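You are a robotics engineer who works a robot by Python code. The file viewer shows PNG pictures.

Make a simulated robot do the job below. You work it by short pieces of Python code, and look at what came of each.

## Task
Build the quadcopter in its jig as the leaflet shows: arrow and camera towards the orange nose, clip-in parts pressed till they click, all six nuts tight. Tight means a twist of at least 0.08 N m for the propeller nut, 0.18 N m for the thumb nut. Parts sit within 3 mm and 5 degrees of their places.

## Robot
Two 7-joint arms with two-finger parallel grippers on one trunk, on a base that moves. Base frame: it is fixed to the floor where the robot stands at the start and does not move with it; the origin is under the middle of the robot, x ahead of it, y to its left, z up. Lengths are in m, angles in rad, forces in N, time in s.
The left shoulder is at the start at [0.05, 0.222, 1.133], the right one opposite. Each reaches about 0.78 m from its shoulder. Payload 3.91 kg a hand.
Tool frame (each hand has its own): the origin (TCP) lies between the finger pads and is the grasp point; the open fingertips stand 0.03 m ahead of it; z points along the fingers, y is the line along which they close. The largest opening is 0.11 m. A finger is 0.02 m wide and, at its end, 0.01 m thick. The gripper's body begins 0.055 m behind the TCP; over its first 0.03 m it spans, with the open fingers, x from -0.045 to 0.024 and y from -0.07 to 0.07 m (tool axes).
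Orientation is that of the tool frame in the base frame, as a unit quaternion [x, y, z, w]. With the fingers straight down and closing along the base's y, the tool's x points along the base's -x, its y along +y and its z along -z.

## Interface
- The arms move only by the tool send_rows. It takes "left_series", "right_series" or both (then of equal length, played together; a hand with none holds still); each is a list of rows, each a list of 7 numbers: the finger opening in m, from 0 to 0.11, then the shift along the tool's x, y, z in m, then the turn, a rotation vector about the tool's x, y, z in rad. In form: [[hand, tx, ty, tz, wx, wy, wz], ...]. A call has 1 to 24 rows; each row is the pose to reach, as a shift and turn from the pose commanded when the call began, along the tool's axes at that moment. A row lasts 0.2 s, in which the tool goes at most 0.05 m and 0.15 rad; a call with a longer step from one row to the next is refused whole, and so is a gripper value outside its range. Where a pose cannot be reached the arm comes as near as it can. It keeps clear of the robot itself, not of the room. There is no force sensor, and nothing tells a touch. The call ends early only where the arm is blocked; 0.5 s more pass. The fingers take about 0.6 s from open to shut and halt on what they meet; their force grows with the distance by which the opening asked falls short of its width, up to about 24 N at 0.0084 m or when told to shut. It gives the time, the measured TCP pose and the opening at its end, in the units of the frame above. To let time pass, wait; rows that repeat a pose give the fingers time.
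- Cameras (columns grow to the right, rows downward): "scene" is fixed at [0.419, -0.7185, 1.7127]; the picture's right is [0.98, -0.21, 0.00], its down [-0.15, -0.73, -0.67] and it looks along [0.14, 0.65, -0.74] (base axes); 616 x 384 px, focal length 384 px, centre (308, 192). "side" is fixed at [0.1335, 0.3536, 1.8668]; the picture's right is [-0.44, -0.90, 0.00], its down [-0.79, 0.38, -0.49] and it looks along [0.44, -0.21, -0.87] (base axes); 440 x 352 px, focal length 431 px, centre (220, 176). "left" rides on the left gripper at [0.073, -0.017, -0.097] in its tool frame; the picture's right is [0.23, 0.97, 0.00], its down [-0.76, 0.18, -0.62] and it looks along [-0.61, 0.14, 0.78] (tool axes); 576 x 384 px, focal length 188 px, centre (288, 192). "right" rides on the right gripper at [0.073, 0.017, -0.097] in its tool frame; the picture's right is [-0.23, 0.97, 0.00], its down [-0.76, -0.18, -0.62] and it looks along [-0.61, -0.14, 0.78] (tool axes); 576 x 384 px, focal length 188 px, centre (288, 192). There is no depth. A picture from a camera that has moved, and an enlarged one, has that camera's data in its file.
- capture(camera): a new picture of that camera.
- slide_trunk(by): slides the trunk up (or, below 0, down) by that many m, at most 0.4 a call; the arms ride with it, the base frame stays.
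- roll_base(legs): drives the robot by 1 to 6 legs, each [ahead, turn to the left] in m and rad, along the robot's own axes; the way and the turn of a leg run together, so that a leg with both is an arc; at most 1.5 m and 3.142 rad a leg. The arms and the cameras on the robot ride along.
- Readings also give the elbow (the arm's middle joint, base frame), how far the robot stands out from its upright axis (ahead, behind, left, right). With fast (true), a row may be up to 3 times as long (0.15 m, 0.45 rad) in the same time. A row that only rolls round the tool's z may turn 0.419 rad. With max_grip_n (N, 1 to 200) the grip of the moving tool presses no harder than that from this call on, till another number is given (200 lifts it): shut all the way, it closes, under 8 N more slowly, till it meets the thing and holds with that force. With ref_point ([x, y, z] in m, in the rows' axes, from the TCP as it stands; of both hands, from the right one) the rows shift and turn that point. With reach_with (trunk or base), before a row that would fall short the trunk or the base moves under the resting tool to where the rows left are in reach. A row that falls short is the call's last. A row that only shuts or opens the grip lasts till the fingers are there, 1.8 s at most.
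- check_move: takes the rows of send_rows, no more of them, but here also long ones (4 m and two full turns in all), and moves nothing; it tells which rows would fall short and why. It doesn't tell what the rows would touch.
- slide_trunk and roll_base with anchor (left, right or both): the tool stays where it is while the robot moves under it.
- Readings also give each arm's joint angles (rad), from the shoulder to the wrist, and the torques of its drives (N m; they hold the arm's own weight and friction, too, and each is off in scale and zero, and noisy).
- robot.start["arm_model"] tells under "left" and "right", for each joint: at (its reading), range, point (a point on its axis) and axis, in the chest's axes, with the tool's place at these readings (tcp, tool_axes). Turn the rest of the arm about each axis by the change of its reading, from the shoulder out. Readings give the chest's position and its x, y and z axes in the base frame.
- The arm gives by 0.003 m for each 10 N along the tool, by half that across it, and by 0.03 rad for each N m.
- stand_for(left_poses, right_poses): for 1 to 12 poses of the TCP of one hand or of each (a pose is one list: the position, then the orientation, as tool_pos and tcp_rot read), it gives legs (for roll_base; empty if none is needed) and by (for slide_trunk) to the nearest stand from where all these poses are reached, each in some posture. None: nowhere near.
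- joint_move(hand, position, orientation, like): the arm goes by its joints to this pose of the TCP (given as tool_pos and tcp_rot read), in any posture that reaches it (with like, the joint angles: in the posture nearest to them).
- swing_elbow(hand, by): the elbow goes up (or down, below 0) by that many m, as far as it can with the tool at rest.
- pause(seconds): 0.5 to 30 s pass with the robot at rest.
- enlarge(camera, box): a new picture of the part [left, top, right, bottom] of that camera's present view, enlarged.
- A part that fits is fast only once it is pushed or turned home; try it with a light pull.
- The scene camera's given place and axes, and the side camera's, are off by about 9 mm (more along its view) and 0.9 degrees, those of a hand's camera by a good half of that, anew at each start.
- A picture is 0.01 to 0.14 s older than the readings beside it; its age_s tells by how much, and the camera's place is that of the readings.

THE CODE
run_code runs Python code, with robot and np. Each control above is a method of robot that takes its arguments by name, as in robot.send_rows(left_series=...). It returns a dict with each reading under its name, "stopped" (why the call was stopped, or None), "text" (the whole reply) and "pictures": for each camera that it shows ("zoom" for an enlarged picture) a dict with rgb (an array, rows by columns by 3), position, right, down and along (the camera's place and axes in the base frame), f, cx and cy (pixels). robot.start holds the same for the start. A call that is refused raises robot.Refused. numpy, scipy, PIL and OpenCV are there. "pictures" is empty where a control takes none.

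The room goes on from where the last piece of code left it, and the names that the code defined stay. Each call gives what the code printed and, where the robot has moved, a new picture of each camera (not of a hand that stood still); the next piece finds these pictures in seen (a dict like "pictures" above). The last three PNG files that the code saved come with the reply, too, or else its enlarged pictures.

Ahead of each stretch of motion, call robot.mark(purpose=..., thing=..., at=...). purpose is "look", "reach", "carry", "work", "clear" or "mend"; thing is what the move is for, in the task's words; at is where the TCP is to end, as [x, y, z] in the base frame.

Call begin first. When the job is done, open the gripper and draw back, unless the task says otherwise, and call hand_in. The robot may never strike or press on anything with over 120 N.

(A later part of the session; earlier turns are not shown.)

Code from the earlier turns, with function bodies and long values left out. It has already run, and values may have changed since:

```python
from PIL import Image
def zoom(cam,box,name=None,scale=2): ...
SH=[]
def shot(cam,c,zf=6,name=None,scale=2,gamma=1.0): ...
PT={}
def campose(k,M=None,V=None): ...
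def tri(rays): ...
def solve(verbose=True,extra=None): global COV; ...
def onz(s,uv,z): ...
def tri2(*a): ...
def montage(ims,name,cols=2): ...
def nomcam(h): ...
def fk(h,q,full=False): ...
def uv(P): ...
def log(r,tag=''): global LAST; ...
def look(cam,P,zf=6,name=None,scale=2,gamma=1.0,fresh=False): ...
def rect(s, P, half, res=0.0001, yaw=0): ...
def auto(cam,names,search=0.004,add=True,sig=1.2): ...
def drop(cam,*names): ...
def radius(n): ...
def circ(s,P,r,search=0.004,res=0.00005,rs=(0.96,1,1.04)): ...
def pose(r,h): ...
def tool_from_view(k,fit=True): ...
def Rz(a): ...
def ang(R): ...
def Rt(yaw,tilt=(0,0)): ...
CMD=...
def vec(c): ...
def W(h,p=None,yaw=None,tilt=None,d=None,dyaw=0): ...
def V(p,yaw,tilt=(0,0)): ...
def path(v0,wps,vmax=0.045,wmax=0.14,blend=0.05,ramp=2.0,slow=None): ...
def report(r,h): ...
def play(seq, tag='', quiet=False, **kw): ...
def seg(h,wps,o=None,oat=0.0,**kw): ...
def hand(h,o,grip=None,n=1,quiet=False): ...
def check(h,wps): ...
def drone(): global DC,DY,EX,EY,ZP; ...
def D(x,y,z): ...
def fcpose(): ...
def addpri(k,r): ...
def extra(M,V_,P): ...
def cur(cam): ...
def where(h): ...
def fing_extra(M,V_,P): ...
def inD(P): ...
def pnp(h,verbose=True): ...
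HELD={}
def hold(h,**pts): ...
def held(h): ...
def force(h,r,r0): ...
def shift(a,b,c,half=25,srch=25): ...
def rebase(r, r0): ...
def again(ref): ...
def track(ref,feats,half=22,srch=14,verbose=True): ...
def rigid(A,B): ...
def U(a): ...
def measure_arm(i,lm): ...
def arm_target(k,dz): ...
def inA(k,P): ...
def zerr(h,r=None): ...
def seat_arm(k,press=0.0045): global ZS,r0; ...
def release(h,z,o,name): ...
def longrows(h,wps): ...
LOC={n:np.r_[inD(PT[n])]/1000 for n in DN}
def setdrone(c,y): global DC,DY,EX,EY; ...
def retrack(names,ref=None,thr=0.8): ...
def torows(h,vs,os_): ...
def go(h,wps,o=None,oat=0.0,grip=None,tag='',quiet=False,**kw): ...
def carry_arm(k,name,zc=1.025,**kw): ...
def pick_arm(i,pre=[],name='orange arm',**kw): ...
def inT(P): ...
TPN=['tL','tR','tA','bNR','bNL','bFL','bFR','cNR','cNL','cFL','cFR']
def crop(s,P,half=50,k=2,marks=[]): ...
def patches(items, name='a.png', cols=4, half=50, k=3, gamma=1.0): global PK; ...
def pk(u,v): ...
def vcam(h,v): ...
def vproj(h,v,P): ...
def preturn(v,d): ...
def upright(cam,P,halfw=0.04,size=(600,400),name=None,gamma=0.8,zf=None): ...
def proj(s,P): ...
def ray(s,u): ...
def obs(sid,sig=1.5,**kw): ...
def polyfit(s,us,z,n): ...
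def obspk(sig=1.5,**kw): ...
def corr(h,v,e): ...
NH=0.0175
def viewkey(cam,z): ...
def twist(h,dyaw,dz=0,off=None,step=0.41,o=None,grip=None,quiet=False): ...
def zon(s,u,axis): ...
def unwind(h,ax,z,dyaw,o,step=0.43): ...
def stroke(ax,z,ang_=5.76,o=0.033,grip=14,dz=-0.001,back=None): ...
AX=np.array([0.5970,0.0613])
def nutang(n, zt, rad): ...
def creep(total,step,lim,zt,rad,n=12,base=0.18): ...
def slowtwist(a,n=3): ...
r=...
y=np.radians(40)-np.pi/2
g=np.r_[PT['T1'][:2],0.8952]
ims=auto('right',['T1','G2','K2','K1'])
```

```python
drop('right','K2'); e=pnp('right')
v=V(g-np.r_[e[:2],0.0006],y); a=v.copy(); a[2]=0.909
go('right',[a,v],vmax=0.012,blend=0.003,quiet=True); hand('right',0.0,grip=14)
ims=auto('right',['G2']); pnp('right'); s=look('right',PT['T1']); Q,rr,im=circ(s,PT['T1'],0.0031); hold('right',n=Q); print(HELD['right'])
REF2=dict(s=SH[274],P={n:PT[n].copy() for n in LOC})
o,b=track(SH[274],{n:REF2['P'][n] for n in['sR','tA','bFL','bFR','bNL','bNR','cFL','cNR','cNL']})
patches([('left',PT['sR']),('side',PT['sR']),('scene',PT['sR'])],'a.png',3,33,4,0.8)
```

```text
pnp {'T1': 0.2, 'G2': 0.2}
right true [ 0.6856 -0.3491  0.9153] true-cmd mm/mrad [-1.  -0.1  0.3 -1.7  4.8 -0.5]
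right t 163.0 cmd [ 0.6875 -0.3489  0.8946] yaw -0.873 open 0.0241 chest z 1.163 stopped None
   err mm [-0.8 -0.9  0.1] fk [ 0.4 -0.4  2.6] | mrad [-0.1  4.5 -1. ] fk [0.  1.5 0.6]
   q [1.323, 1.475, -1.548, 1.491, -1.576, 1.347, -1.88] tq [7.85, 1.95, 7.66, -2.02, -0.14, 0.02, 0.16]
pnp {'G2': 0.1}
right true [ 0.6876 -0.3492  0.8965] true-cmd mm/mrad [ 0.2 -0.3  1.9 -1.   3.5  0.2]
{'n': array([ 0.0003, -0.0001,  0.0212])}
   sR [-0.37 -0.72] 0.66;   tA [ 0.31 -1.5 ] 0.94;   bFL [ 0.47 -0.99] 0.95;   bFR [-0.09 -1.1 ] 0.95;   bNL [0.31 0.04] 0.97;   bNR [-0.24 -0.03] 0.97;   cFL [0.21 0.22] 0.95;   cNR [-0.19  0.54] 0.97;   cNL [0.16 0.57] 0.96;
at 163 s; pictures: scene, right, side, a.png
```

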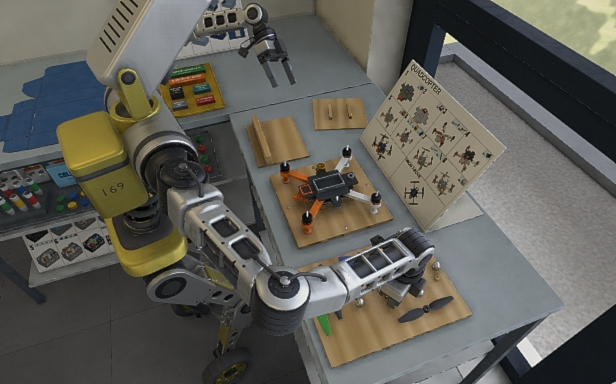

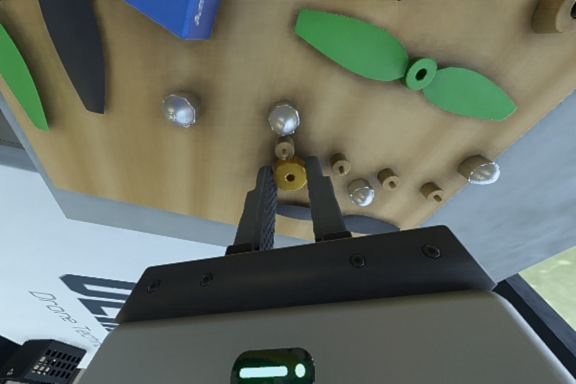

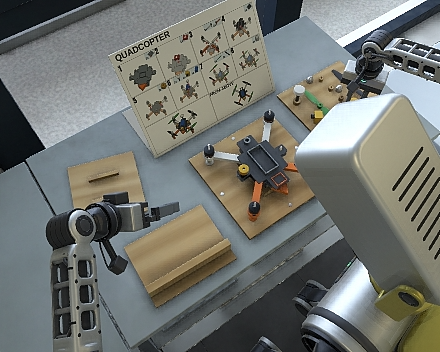

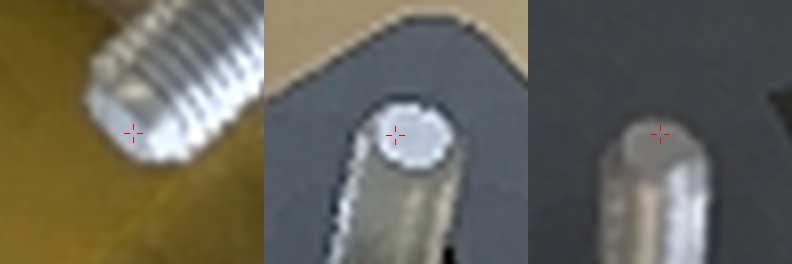

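```python
P,er=tri2(pk(118,126),pk(413,136),pk(655,141)); print(inD(P),er); PT['sR']=P
ok=['tA','bFL','bFR','bNL','bNR','cFL','cNR','cNL']; R,t=rigid([REF2['P'][n] for n in ok],[o[n][0] for n in ok])
for n in TPN:
    if n in LOC: PT[n]=R@REF2['P'][n]+t
S=PT['sR'].copy(); yaw=1.0
T=S+[0,0,NH+0.003]; tg=V(T-Rt(yaw)@HELD['right']['n']-[0.0008,0.0005,0],yaw); print(tg)
print(robot.check_move(right_series=longrows('right',[W('right',d=[0,0,0.1]),V([tg[0],tg[1],1.005],yaw),tg,V(tg[:3]-[0,0,0.015],yaw-3),V(tg[:3]-[0,0,0.015],yaw-5.6)]))['text'])
robot.mark(purpose='carry',thing='thumb nut',at=[tg[0],tg[1],0.951])
r=go('right',[W('right',d=[0,0,0.11]),V([tg[0],tg[1],1.01],yaw),tg],blend=0.04,slow=(0.01,0.012),wmax=0.26)
upright('left',S+[0,0,0.004],0.035,(800,640),'a.png')
look('right',S,1.7,'b.png',2,0.75)
```

```text
[ -0.71 -60.37  29.1 ] [0.3 0.3 0.3]
[ 0.6162 -0.057   0.9666  0.      0.      1.    ]
every row is in reach
right t 166.1 cmd [ 0.6162 -0.057   0.9666] yaw 1.000 open 0.024 chest z 1.1662 stopped None
   err mm [-0.2 -1.1 -0.4] fk [-0.3 -1.  -0.3] | mrad [-2.7  0.8 -5.6] fk [-1.7  2.2 -6.4]
   q [1.431, 0.969, -1.431, 1.923, -1.635, 1.623, -2.815] tq [11.18, 0.4, 7.73, -1.27, -0.22, -0.01, 0.17]
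shot 362 left a.png
shot 364 right b.png
at 166 s; pictures: scene, right, side, a.png, b.png
```

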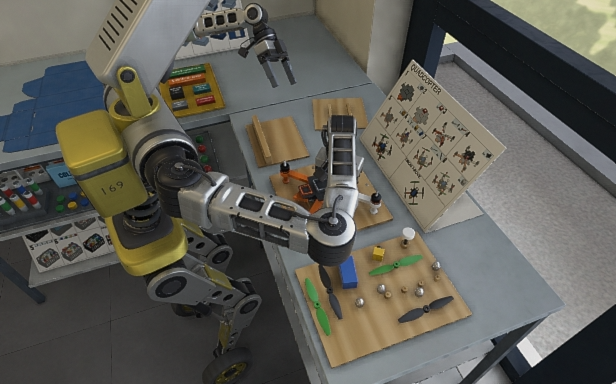

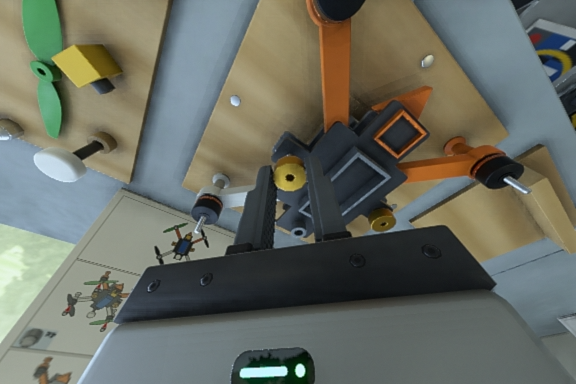

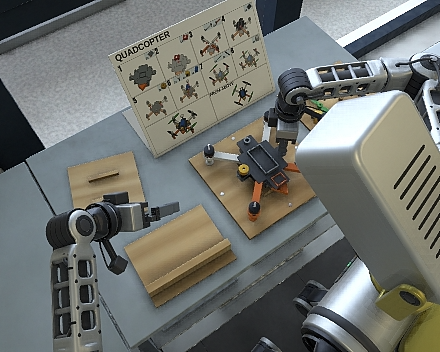

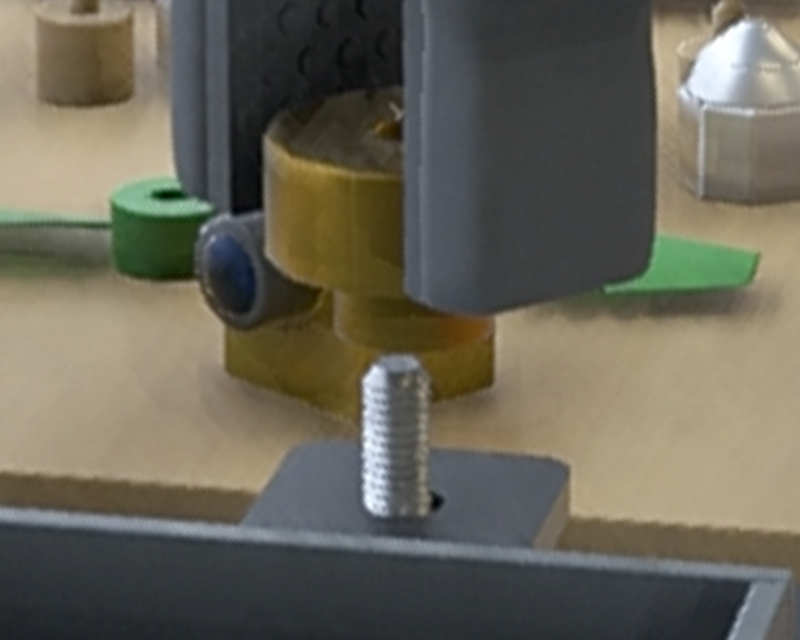

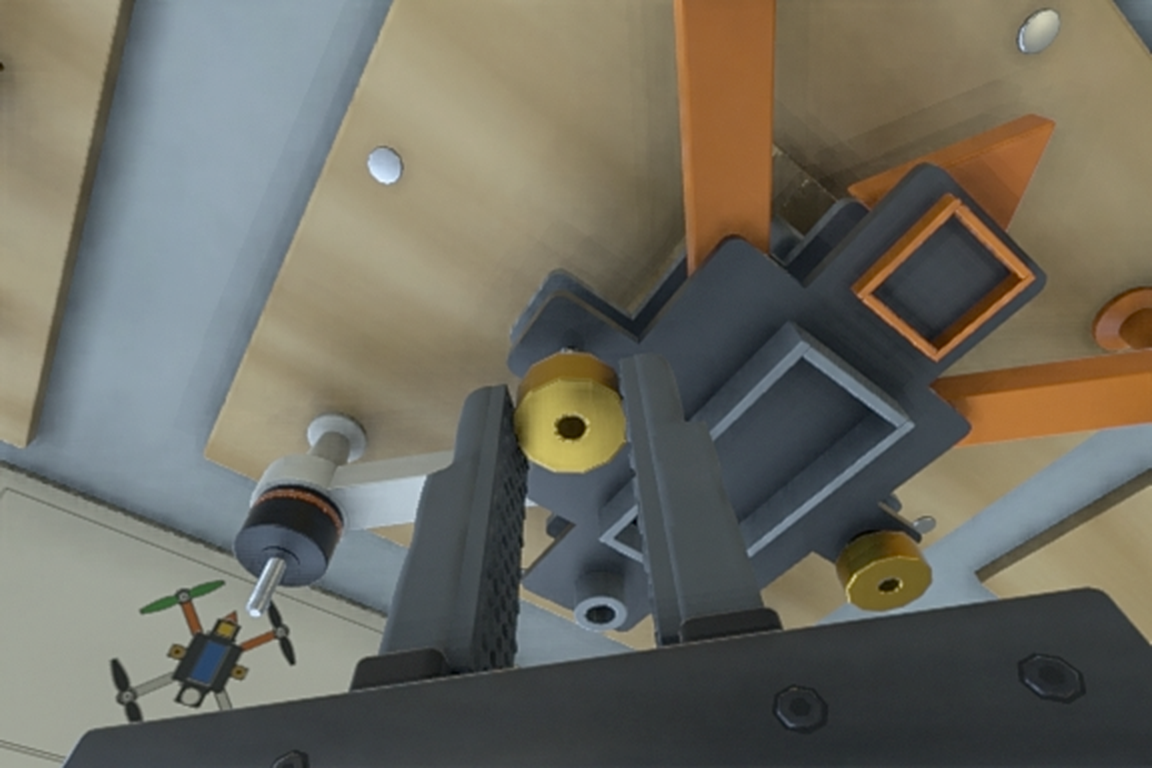

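```python
obs(364,scR=(385,164),scN=(1038,31),cNR=(949,194),cNL=(1036,277),cFL=(937,361),cFR=(853,291),bNR=(803,340),bNL=(915,424),tA=(600,613),bFR=(599,541))
e=pnp('right'); nn=held('right')['n']; print(inD(nn),proj(SH[364],nn),proj(SH[362],nn),proj(SH[362],S))
P,er=tri2((362,(409,129)),(364,(570,427))); print(inD(P),er,inD(S))
N=(P+nn)/2; d=S-N; print(d)
r0=LAST; z0=CMD['right']['p'][2]; zth=z0-(N[2]-(ZP+0.0157+0.0221))
a=W('right',d=[d[0],d[1],-0.001]); b=a.copy(); b[2]=z0-(N[2]-NH-S[2])-0.004
r=go('right',[a,b],vmax=0.003,blend=0.001,quiet=True); print(zerr('right'))
if zerr('right')<0.0025:
    b[2]=zth-0.0025; r=go('right',[b],vmax=0.004); force('right',r,r0)
s=upright('left',S+[0,0,0.004],0.035,(800,640)); s['im'].crop((150,150,650,570)).save('a.png')
```

```text
pnp {'scR': 1.2, 'scN': 1.3, 'cNR': 6.6, 'cNL': 0.9, 'cFL': 1.6, 'cFR': 3.1, 'bNR': 0.7, 'bNL': 0.7, 'tA': 1.0, 'bFR': 2.7}
right true [ 0.6161 -0.0572  0.9667] true-cmd mm/mrad [-0.1 -0.3  0.2 -2.8  0.4 -5.9]
[ -1.77 -61.05  49.78] [[571.3032 427.416 ]] [[411.2954 135.0658]] [[397.8142 361.6571]]
[ -1.65 -61.43  50.1 ] [2.2 0.9] [ -0.71 -60.37  29.1 ]
[ 0.0008  0.001  -0.0208]
0.0013872262724600182
right t 168.4 cmd [ 0.6171 -0.0559  0.9519] yaw 1.000 open 0.0235 chest z 1.1663 stopped None
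   err mm [ 0.9 -0.6  2.3] fk [ 0.3 -0.2  2.2] | mrad [ 1.8  1.  -8.3] fk [-0.5  0.8 -7.5]
   q [1.407, 0.962, -1.442, 1.913, -1.66, 1.597, -2.817] tq [10.01, -0.61, 6.9, -1.9, -0.22, 0.02, 0.12]
   push by hand N [ 0.1  0.2 -3.2] dtq [-1.17 -1.01 -0.83 -0.63  0.    0.03 -0.05]
at 168 s; pictures: scene, right, side, a.png
```

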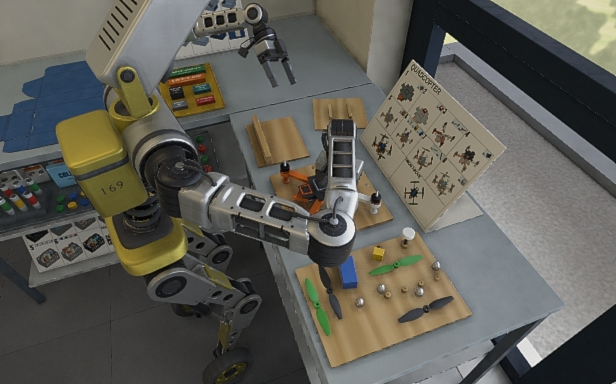

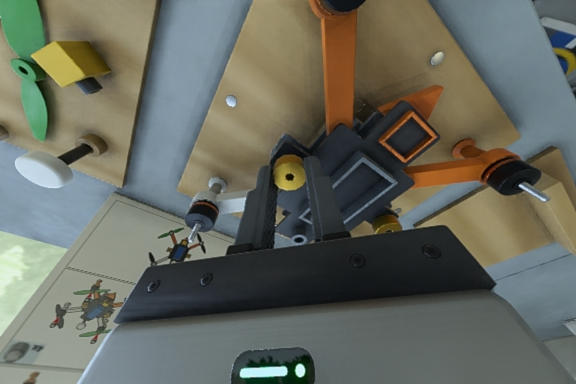

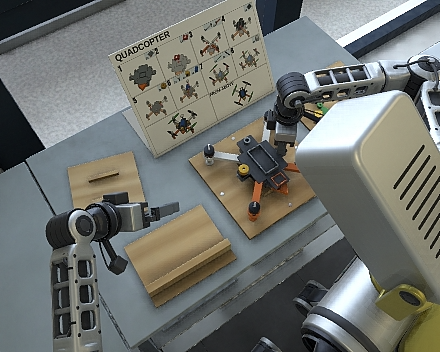

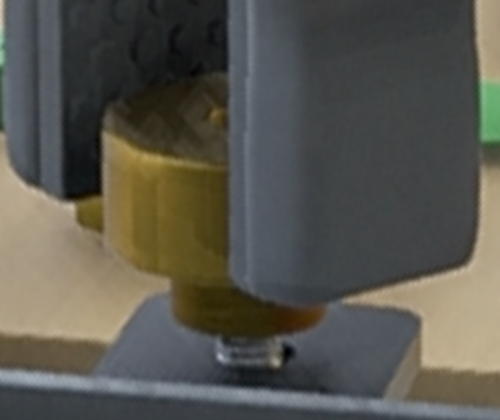

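```python
robot.mark(purpose='work',thing='thumb nut',at=[0.617,-0.056,0.947])
OFF=HELD['right']['n']; AX=(CMD['right']['p']+Rt(CMD['right']['yaw'])@np.r_[OFF[:2],0])[:2]-[0.0002,0]; print(AX)
A315=7*np.pi/4
r=twist('right',-A315,-0.001,OFF); force('right',r,r0)
ims=[upright('left',S+[0,0,0.004],0.035,(800,640))['im'].crop((200,170,600,570))]
for z in(0.9502,0.9493):
    stroke(AX,z,A315); ims.append(upright('left',S+[0,0,0.004],0.035,(800,640))['im'].crop((200,170,600,570)))
montage(ims,'a.png',3)
```

```text
[ 0.6168 -0.0563]
right t 171.9 cmd [ 0.6168 -0.056   0.9509] yaw -4.498 open 0.0234 chest z 1.1603 stopped None
   err mm [1.2 0.2 2.1] fk [0.4 1.4 1.9] | mrad [ 2.8  0.3 -4.8] fk [ 4.4  1.5 -4.9]
   q [1.326, 0.953, -1.325, 1.915, -1.686, 1.656, 2.674] tq [10.3, 0.76, 6.82, -1.3, -0.25, 0.4, 0.16]
   push by hand N [-0.5 -2.  -1.9] dtq [-0.88  0.36 -0.91 -0.03 -0.03  0.41 -0.01]
regrip open 0.0235 q7 -2.82 tq7 0.14
right t 179.8 cmd [ 0.6168 -0.0563  0.9492] yaw -4.498 open 0.0235 chest z 1.1632 stopped None
   err mm [ 0.6 -0.3  1.6] fk [ 0.6 -1.8  0.4] | mrad [ 0.   0.  -7.7] fk [-1.6  0.3 -8.2]
   q [1.319, 0.955, -1.337, 1.916, -1.698, 1.646, 2.677] tq [11.23, 0.62, 7.65, -1.27, -0.14, 0.2, 0.15]
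   push by hand N [-0.7 -1.   0.5] dtq [ 0.05  0.22 -0.08  0.    0.08  0.21 -0.02]
regrip open 0.0236 q7 -2.826 tq7 0.18
right t 187.8 cmd [ 0.6168 -0.0563  0.9483] yaw -4.498 open 0.0236 chest z 1.1622 stopped None
   err mm [ 1.1 -0.2  1.5] fk [ 0.2 -0.5  0.8] | mrad [ 2.8  0.3 -4.8] fk [ 1.8  1.9 -5.7]
   q [1.312, 0.955, -1.326, 1.915, -1.698, 1.649, 2.672] tq [11.61, 1.11, 8.37, -1.3, -0.25, 0.4, 0.17]
   push by hand N [-0.4 -2.1  2.5] dtq [ 0.43  0.71  0.64 -0.03 -0.03  0.41  0.  ]
at 188 s; pictures: scene, right, side, a.png
```

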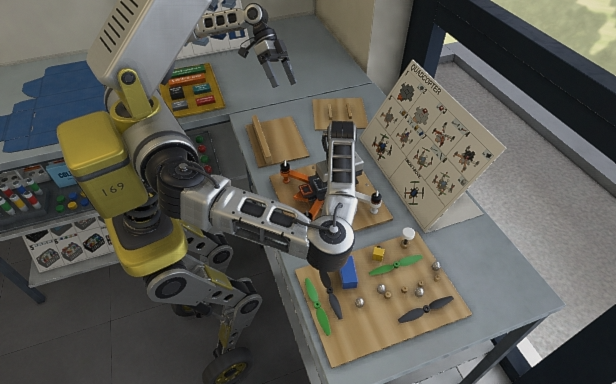

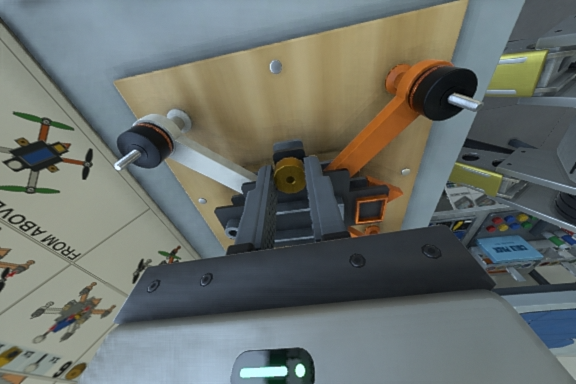

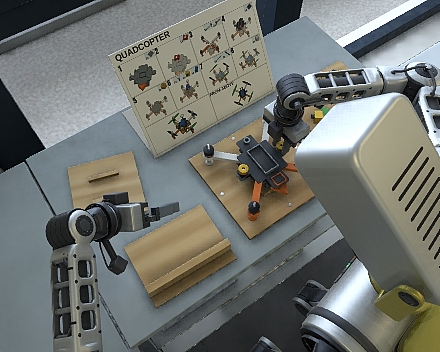

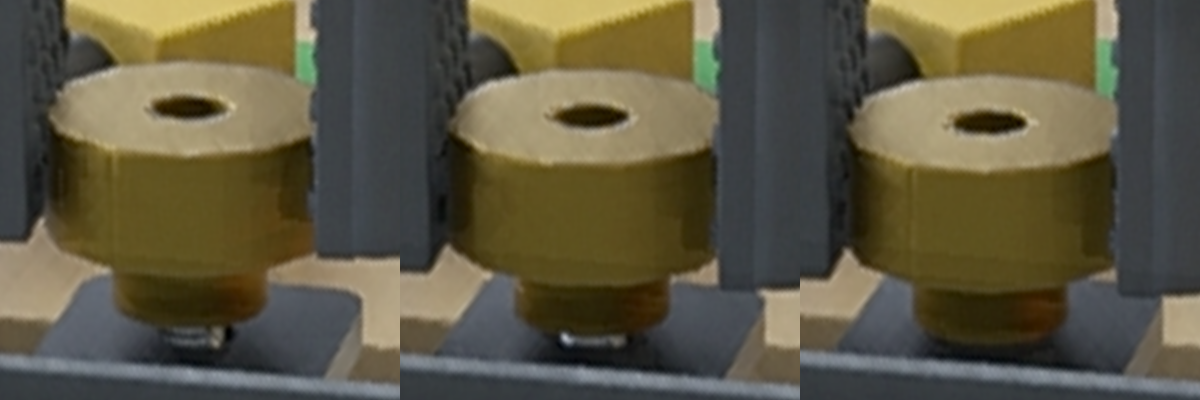

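```python
AX=AX+[0,0.0004]
stroke(AX,0.9484,A315); ims=[upright('left',S+[0,0,0.004],0.035,(800,640))['im'].crop((200,170,600,570))]
def tighten(steps,lim,room):
    done=0; hi=0
    for a in steps:
        if done+a>room: break
        r=slowtwist(a,max(3,int(np.ceil(a/0.13)))); done+=a; t=r['right_joint torques'][6]
        if t-0.155>=lim: break
    print('turned',done); return done
unwind('right',AX,0.9475,A315,0.033); r=hand('right',0.0,grip=20,quiet=True); print(r['right_opening'],r['right_joint torques'][6])
done=tighten([0.6]*9,0.08,5.5)
ims.append(upright('left',S+[0,0,0.004],0.035,(800,640))['im'].crop((200,170,600,570))); montage(ims,'a.png',3)
```

```text
regrip open 0.0233 q7 -2.819 tq7 0.12
right t 195.8 cmd [ 0.6168 -0.0559  0.9474] yaw -4.498 open 0.0233 chest z 1.1637 stopped None
   err mm [0.4 0.3 2.3] fk [-0.6  0.4  0.6] | mrad [ 1.3  1.6 -3.6] fk [ 1.2  1.4 -0.9]
   q [1.312, 0.951, -1.335, 1.915, -1.702, 1.642, 2.672] tq [10.63, 0.17, 7.62, -1.41, -0.15, 0.12, 0.21]
   push by hand N [-0.5 -0.4 -0.6] dtq [-0.55 -0.23 -0.11 -0.14  0.07  0.13  0.04]
0.0234 0.17
q7 -2.215 tq7 0.19 open 0.0234
q7 -1.616 tq7 0.23 open 0.0234
q7 -1.019 tq7 0.21 open 0.0234
q7 -0.417 tq7 0.18 open 0.0234
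q7 0.180 tq7 0.22 open 0.0234
q7 0.770 tq7 0.47 open 0.0237
turned 3.6
at 209 s; pictures: scene, right, side, a.png
```

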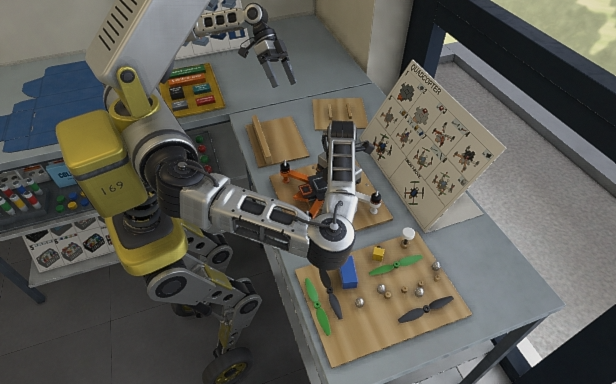

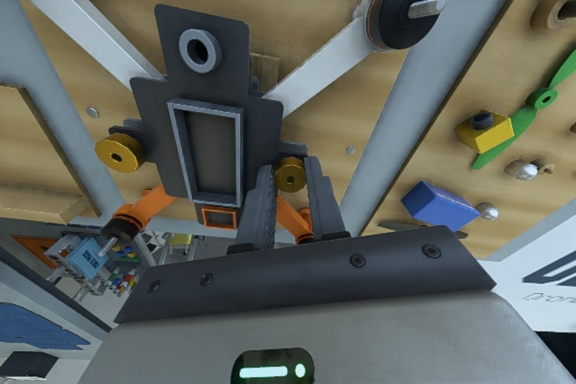

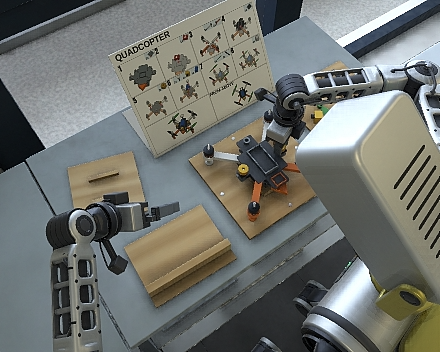

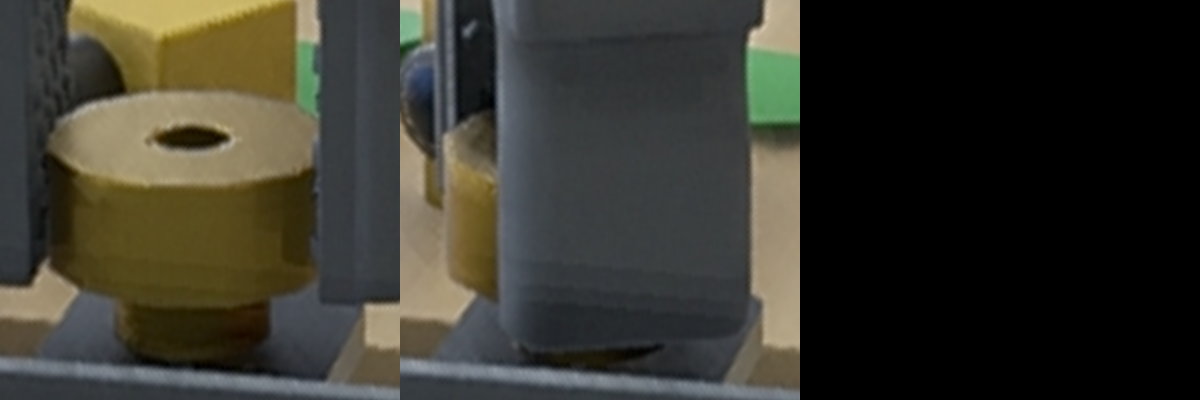

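```python
ANT,er=tri2((24,(899,173)),(12,(127,357))); print(ANT,er,tri2((24,(859,300)),(12,(90,518))))
robot.mark(purpose='clear',thing='thumb nut',at=[0.617,-0.056,1.0])
hand('right',0.042,quiet=True)
yA=-1.8; g=np.r_[ANT[:2],ANT[2]-0.011+0.03]
robot.mark(purpose='reach',thing='antenna',at=list(g))
go('right',[W('right',d=[0,0,0.06]),V([g[0],g[1],1.0],yA),V([g[0],g[1],g[2]+0.022],yA)],slow=(0.01,0.015),blend=0.03)
ims=auto('right',['G2','scR']); montage(ims,'b.png',6)
look('right',ANT,1.6,'a.png',2,0.9)
upright('left',ANT-[0,0,0.025],0.06,(600,600),'c.png')
```

```text
[ 0.7669 -0.2037  0.9166] [0.2 0.2] (array([ 0.7668, -0.2037,  0.8693]), array([0.9, 1. ]))
right t 211.8 cmd [ 0.7669 -0.2037  0.9576] yaw -1.800 open 0.0424 chest z 1.164 stopped None
   err mm [-1.1 -1.1  1.7] fk [-0.2 -0.9  1. ] | mrad [-5.6  0.7 -6.2] fk [-6.2 -0.6 -5.4]
   q [1.389, 1.023, -1.335, 1.253, -1.691, 1.62, -0.747] tq [12.07, 0.89, 7.52, -1.14, -0.17, -0.09, 0.18]
shot 380 right a.png
shot 382 left c.png
at 212 s; pictures: scene, right, side, b.png, a.png, c.png
```

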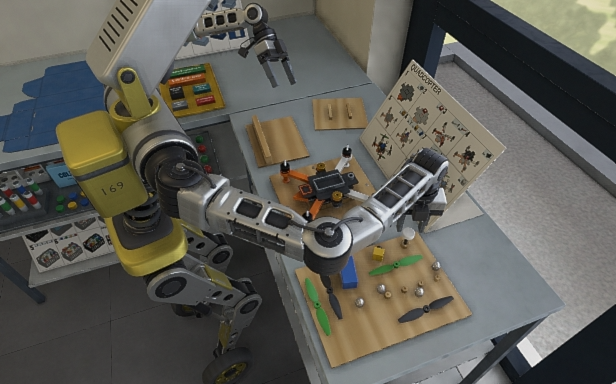

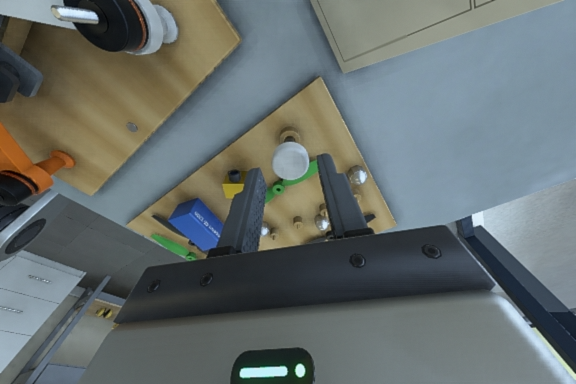

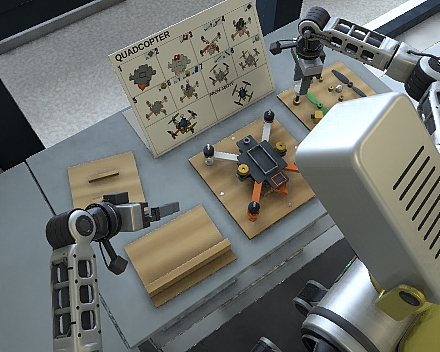

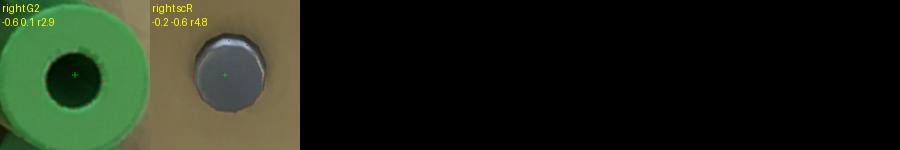

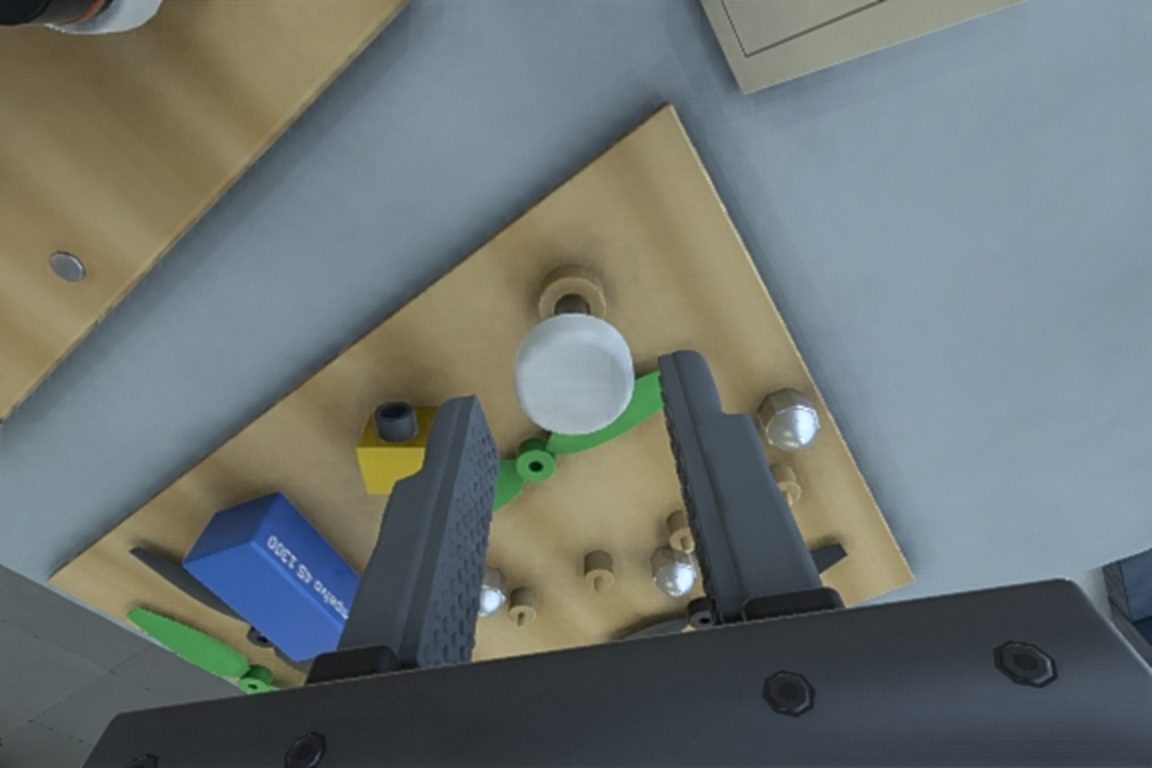

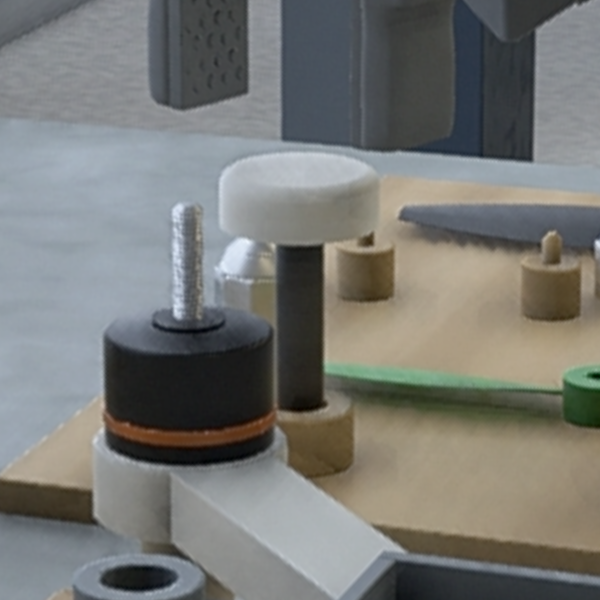

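```python
obs(380,g2=(598,587),g1=(520,621),sig=2); e=pnp('right')
g[2]=ANT[2]-0.0125+0.03
v=V(g-np.r_[e[:2],0.001],yA,(0.003,0)); a=v.copy(); a[2]+=0.016
go('right',[a,v],vmax=0.012,blend=0.003,quiet=True); hand('right',0.0,grip=200)
o,b=track(SH[274],{n:REF2['P'][n] for n in['tA','bFL','bFR','bNL','bNR','cFL','cNR','cNL']})
R,t=rigid([REF2['P'][n] for n in o],[o[n][0] for n in o])
for n in TPN:
    if n in LOC: PT[n]=R@REF2['P'][n]+t
patches([('left',PT['tA']),('side',PT['tA'])],'c.png',2,60,2,0.7)
SK=PT['tA'].copy(); print(SK)
zc=CMD['right']['p'][2]; tg=V([SK[0],SK[1],zc+(SK[2]+0.004-0.8577)],yA,(0.003,0)); print(tg)
robot.mark(purpose='carry',thing='antenna',at=[SK[0],SK[1],tg[2]-0.016])
r=go('right',[W('right',d=[0,0,0.115]),V([tg[0],tg[1],1.05],yA,(0.003,0)),tg],blend=0.03,slow=(0.01,0.012))
upright('left',SK+[0,0,0.024],0.05,(700,700),'a.png')
look('right',SK,1.6,'b.png',2,0.75)
```

```text
pnp {'G2': 0.4, 'scR': 0.1, 'g2': 1.2, 'g1': 1.8}
right true [ 0.767  -0.2031  0.9588] true-cmd mm/mrad [ 0.1  0.6  1.2 -6.2  1.  -4.7]
right t 213.4 cmd [ 0.7668 -0.2043  0.9331] yaw -1.800 open 0.0302 chest z 1.164 stopped None
   err mm [ 0.4 -1.5  1.2] fk [-0.2 -2.9  0.6] | mrad [-0.2 -0.3 -6.2] fk [-2.1 -1.  -6.4]
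   q [1.339, 1.026, -1.342, 1.244, -1.693, 1.559, -0.757] tq [12.13, 1.15, 7.45, -1.35, -0.19, 0.0, 0.15]
   tA [ 0.68 -0.68] 0.94;   bFL [ 0.9  -0.17] 0.94;   bFR [ 0.28 -0.23] 0.93;   bNL [0.68 0.98] 0.98;   bNR [0.16 0.86] 0.96;   cFL [0.58 1.17] 0.97;   cNR [0.14 1.48] 0.96;   cNL [0.53 1.55] 0.96;
[0.6749 0.013  0.923 ]
[ 0.6749  0.013   1.0024  0.003   0.     -1.8   ]
right t 216.3 cmd [0.6749 0.013  1.0024] yaw -1.800 open 0.0302 chest z 1.1641 stopped None
   err mm [1.4 1.6 1. ] fk [1.3 0.3 1. ] | mrad [-1.4  1.2 -3.4] fk [-2.  -0.5 -3.9]
   q [1.482, 0.665, -1.344, 1.529, -1.649, 1.738, -0.115] tq [13.59, -0.28, 7.74, -1.58, -0.19, -0.01, 0.16]
shot 387 left a.png
shot 389 right b.png
at 216 s; pictures: scene, right, side, c.png, a.png, b.png
```

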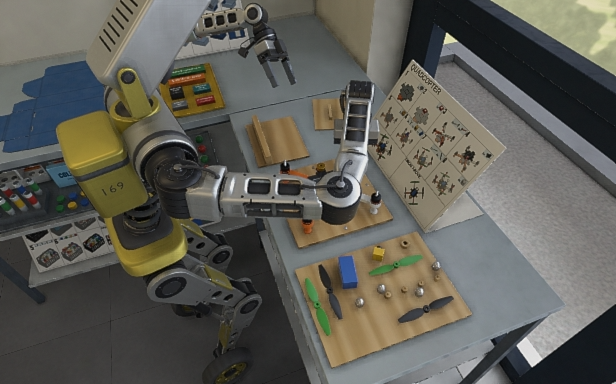

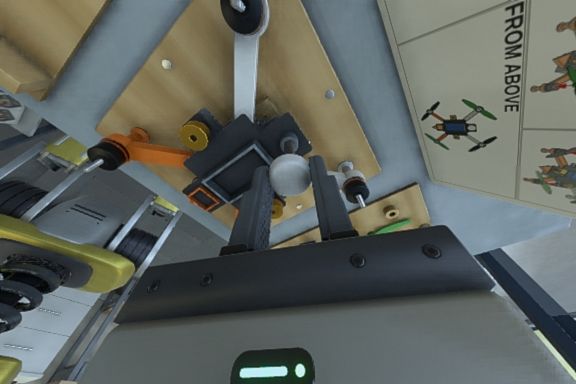

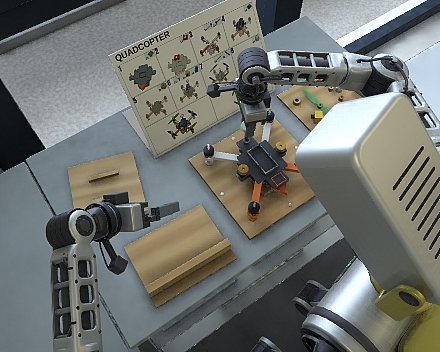

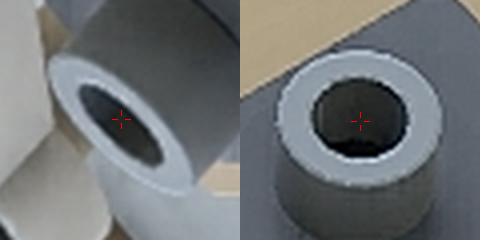

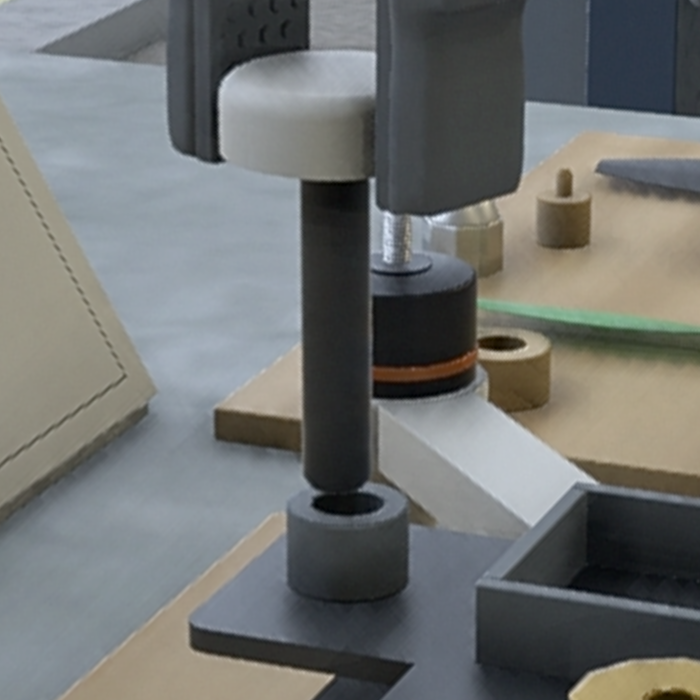

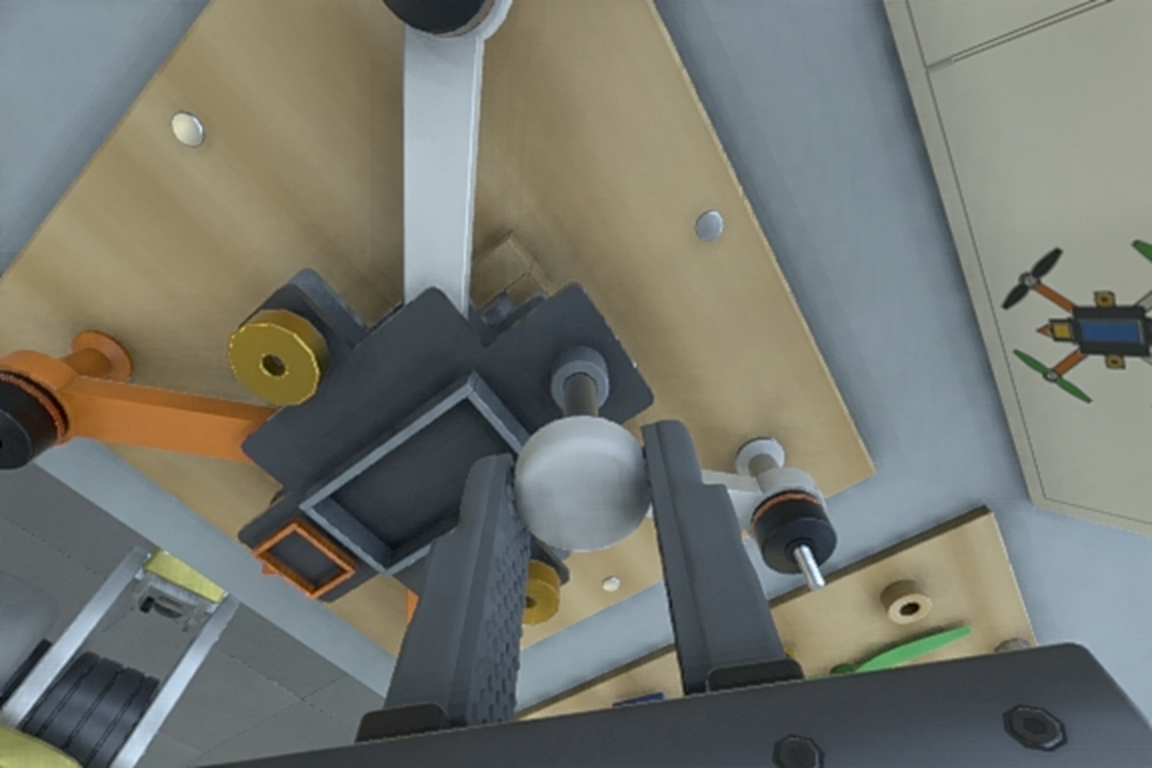

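```python
obs(389,scL=(187,128),scF=(709,225),scR=(611,583),bFL=(469,385),bNL=(297,511),bNR=(383,573)); e=pnp('right')
ss=[upright(c,SK+[0,0,0.003],0.016,(400,400),gamma=0.6) for c in('left','right','side')]
montage([s['im'] for s in ss],'a.png',3); print([s['id'] for s in ss])
for s in ss: print(proj(s,SK))
```

```text
pnp {'scL': 0.4, 'scF': 0.5, 'scR': 0.6, 'bFL': 1.5, 'bNL': 2.7, 'bNR': 3.0}
right true [0.6759 0.0133 1.0035] true-cmd mm/mrad [ 1.   0.3  1.  -1.   0.5 -3.3]
[391, 393, 395]
[[199.5018 234.113 ]]
[[199.5   215.176]]
[[199.5    220.6146]]
at 216 s; pictures: a.png
```

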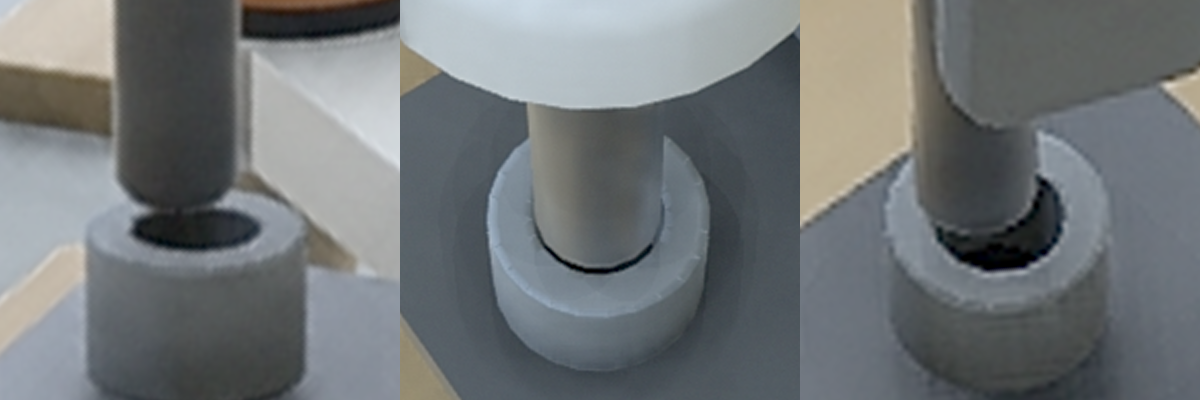

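```python
def lateral(ss,offs):
    A=np.array([(campose(s['view'])[1]@s['Rv'])[:2,0] for s in ss]); x=np.linalg.lstsq(A,np.array(offs),rcond=None)[0]; print('offset mm',x,'res',A@x-offs); return x/1000
d=-lateral(ss,[-1.68,-0.12,-1.64])
r0=LAST; z0=CMD['right']['p'][2]
a=W('right',d=[d[0],d[1],-0.0005]); b=a.copy(); b[2]=z0-0.010
r=go('right',[a,b],vmax=0.003,blend=0.001); force('right',r,r0)
s=upright('left',SK+[0,0,0.024],0.05,(700,700),'a.png')
```

```text
offset mm [0.9174 1.4874] res [ 0.128  -0.0588 -0.1076]
right t 217.7 cmd [0.674  0.0115 0.9924] yaw -1.800 open 0.0302 chest z 1.1641 stopped None
   err mm [1.7 0.3 1.1] fk [ 2.2 -0.1  1.2] | mrad [-3.   0.  -4.6] fk [-0.8 -1.8 -5.7]
   q [1.463, 0.674, -1.349, 1.538, -1.662, 1.719, -0.115] tq [13.62, -0.97, 7.75, -1.7, -0.26, -0.05, 0.14]
   push by hand N [ 0.3  0.3 -0.1] dtq [ 0.03 -0.69  0.01 -0.12 -0.07 -0.04 -0.02]
shot 397 left a.png
at 218 s; pictures: scene, right, side, a.png
```

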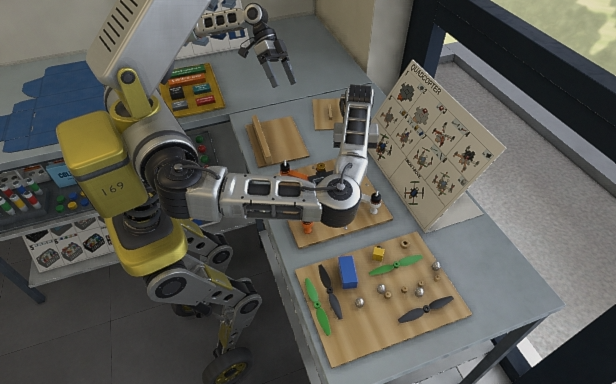

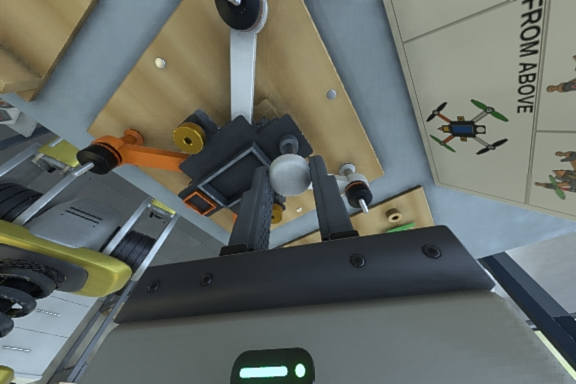

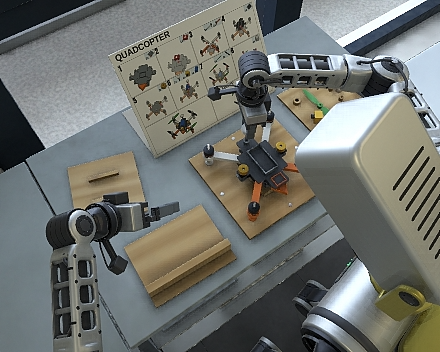

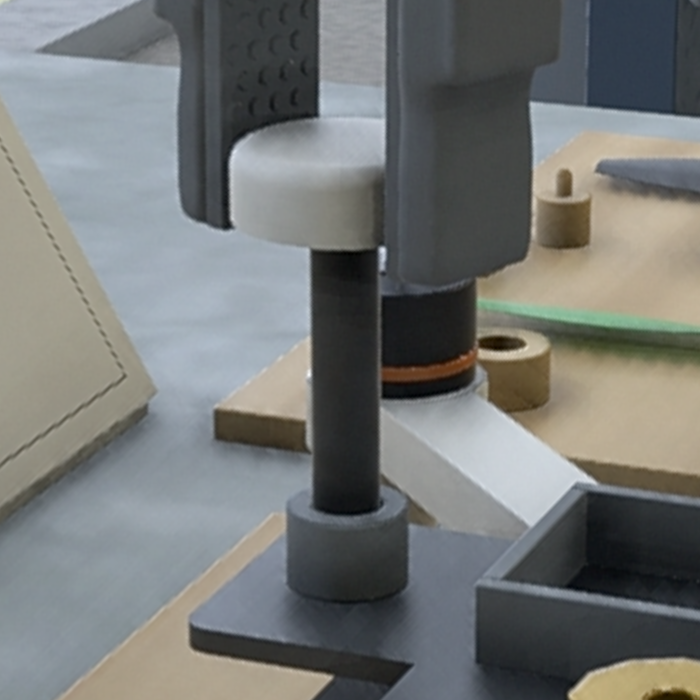

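```python
robot.mark(purpose='work',thing='antenna',at=[b[0],b[1],z0-0.016])
s0=s
b[2]=z0-0.0225; r=go('right',[b],vmax=0.004); force('right',r,r0)
s1=upright('left',SK+[0,0,0.024],0.05,(700,700),'a.png')
for nm,c in dict(head=(262,240),finger=(420,280),socket=(300,590),plate=(200,640),tray=(485,590)).items(): print(nm,shift(s0,s1,c,22,55))
```

```text
right t 218.9 cmd [0.674  0.0115 0.9799] yaw -1.800 open 0.0302 chest z 1.1637 stopped None
   err mm [ 0.1 -0.5  8.3] fk [1.2 1.2 8. ] | mrad [-0.9 -5.9 -4.6] fk [ 1.4 -6.6 -2.9]
   q [1.452, 0.675, -1.353, 1.543, -1.672, 1.705, -0.115] tq [8.36, -1.24, 4.14, -2.21, -0.37, -0.35, 0.1]
   push by hand N [  1.5   1.7 -12.7] dtq [-5.23 -0.96 -3.6  -0.63 -0.18 -0.34 -0.06]
shot 399 left a.png
head [-4.47 39.11  0.97]
finger [14.5  32.22  0.91]
socket [-4.22  3.48  0.99]
plate [-4.4   3.02  0.99]
tray [-4.94  2.55  0.98]
at 219 s; pictures: scene, right, side, a.png
```

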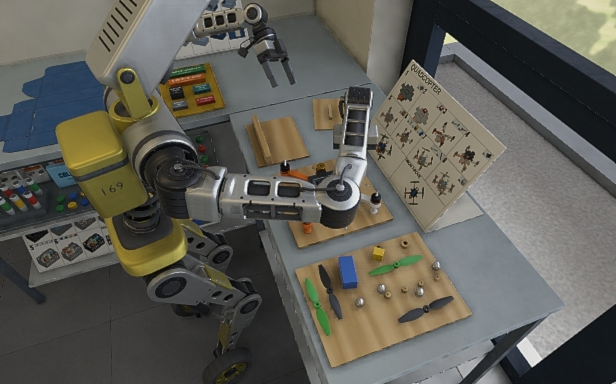

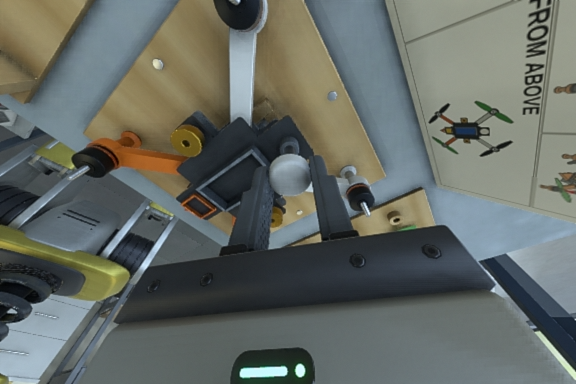

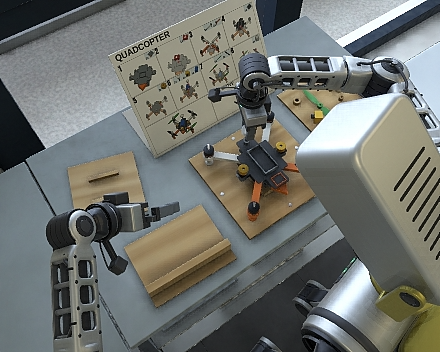

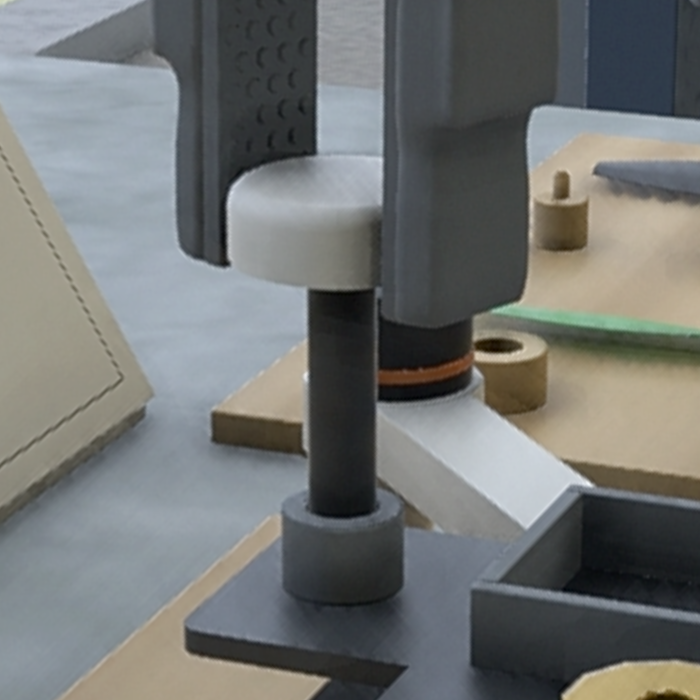

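```python
b[2]=0.9912; r=go('right',[b],vmax=0.005); force('right',r,r0)
s2=upright('left',SK+[0,0,0.024],0.05,(700,700)); s2['im'].resize((400,400)).save('a.png')
for nm,c in dict(head=(258,278),socket=(296,593),plate=(196,643),tray=(480,593),board=(215,420)).items(): print(nm,shift(s1,s2,c,22,40))
```

```text
right t 220.2 cmd [0.674  0.0115 0.9912] yaw -1.800 open 0.0302 chest z 1.1629 stopped None
   err mm [-0.6 -0.7  0.9] fk [-0.6  0.   0.6] | mrad [-0.5 -3.1 -6.2] fk [ 0.1 -2.4 -4.8]
   q [1.461, 0.674, -1.349, 1.541, -1.663, 1.717, -0.113] tq [13.88, -1.05, 7.85, -1.73, -0.12, 0.06, 0.11]
   push by hand N [-0.5  0.   0.6] dtq [ 0.29 -0.77  0.11 -0.15  0.07  0.07 -0.05]
head [  8.57 -30.94   0.98]
socket [ 2.62 -0.52  0.99]
plate [ 2.94 -0.77  1.  ]
tray [ 3.3  -0.21  0.99]
board [ 2.82 -0.05  1.  ]
at 220 s; pictures: scene, right, side, a.png
```

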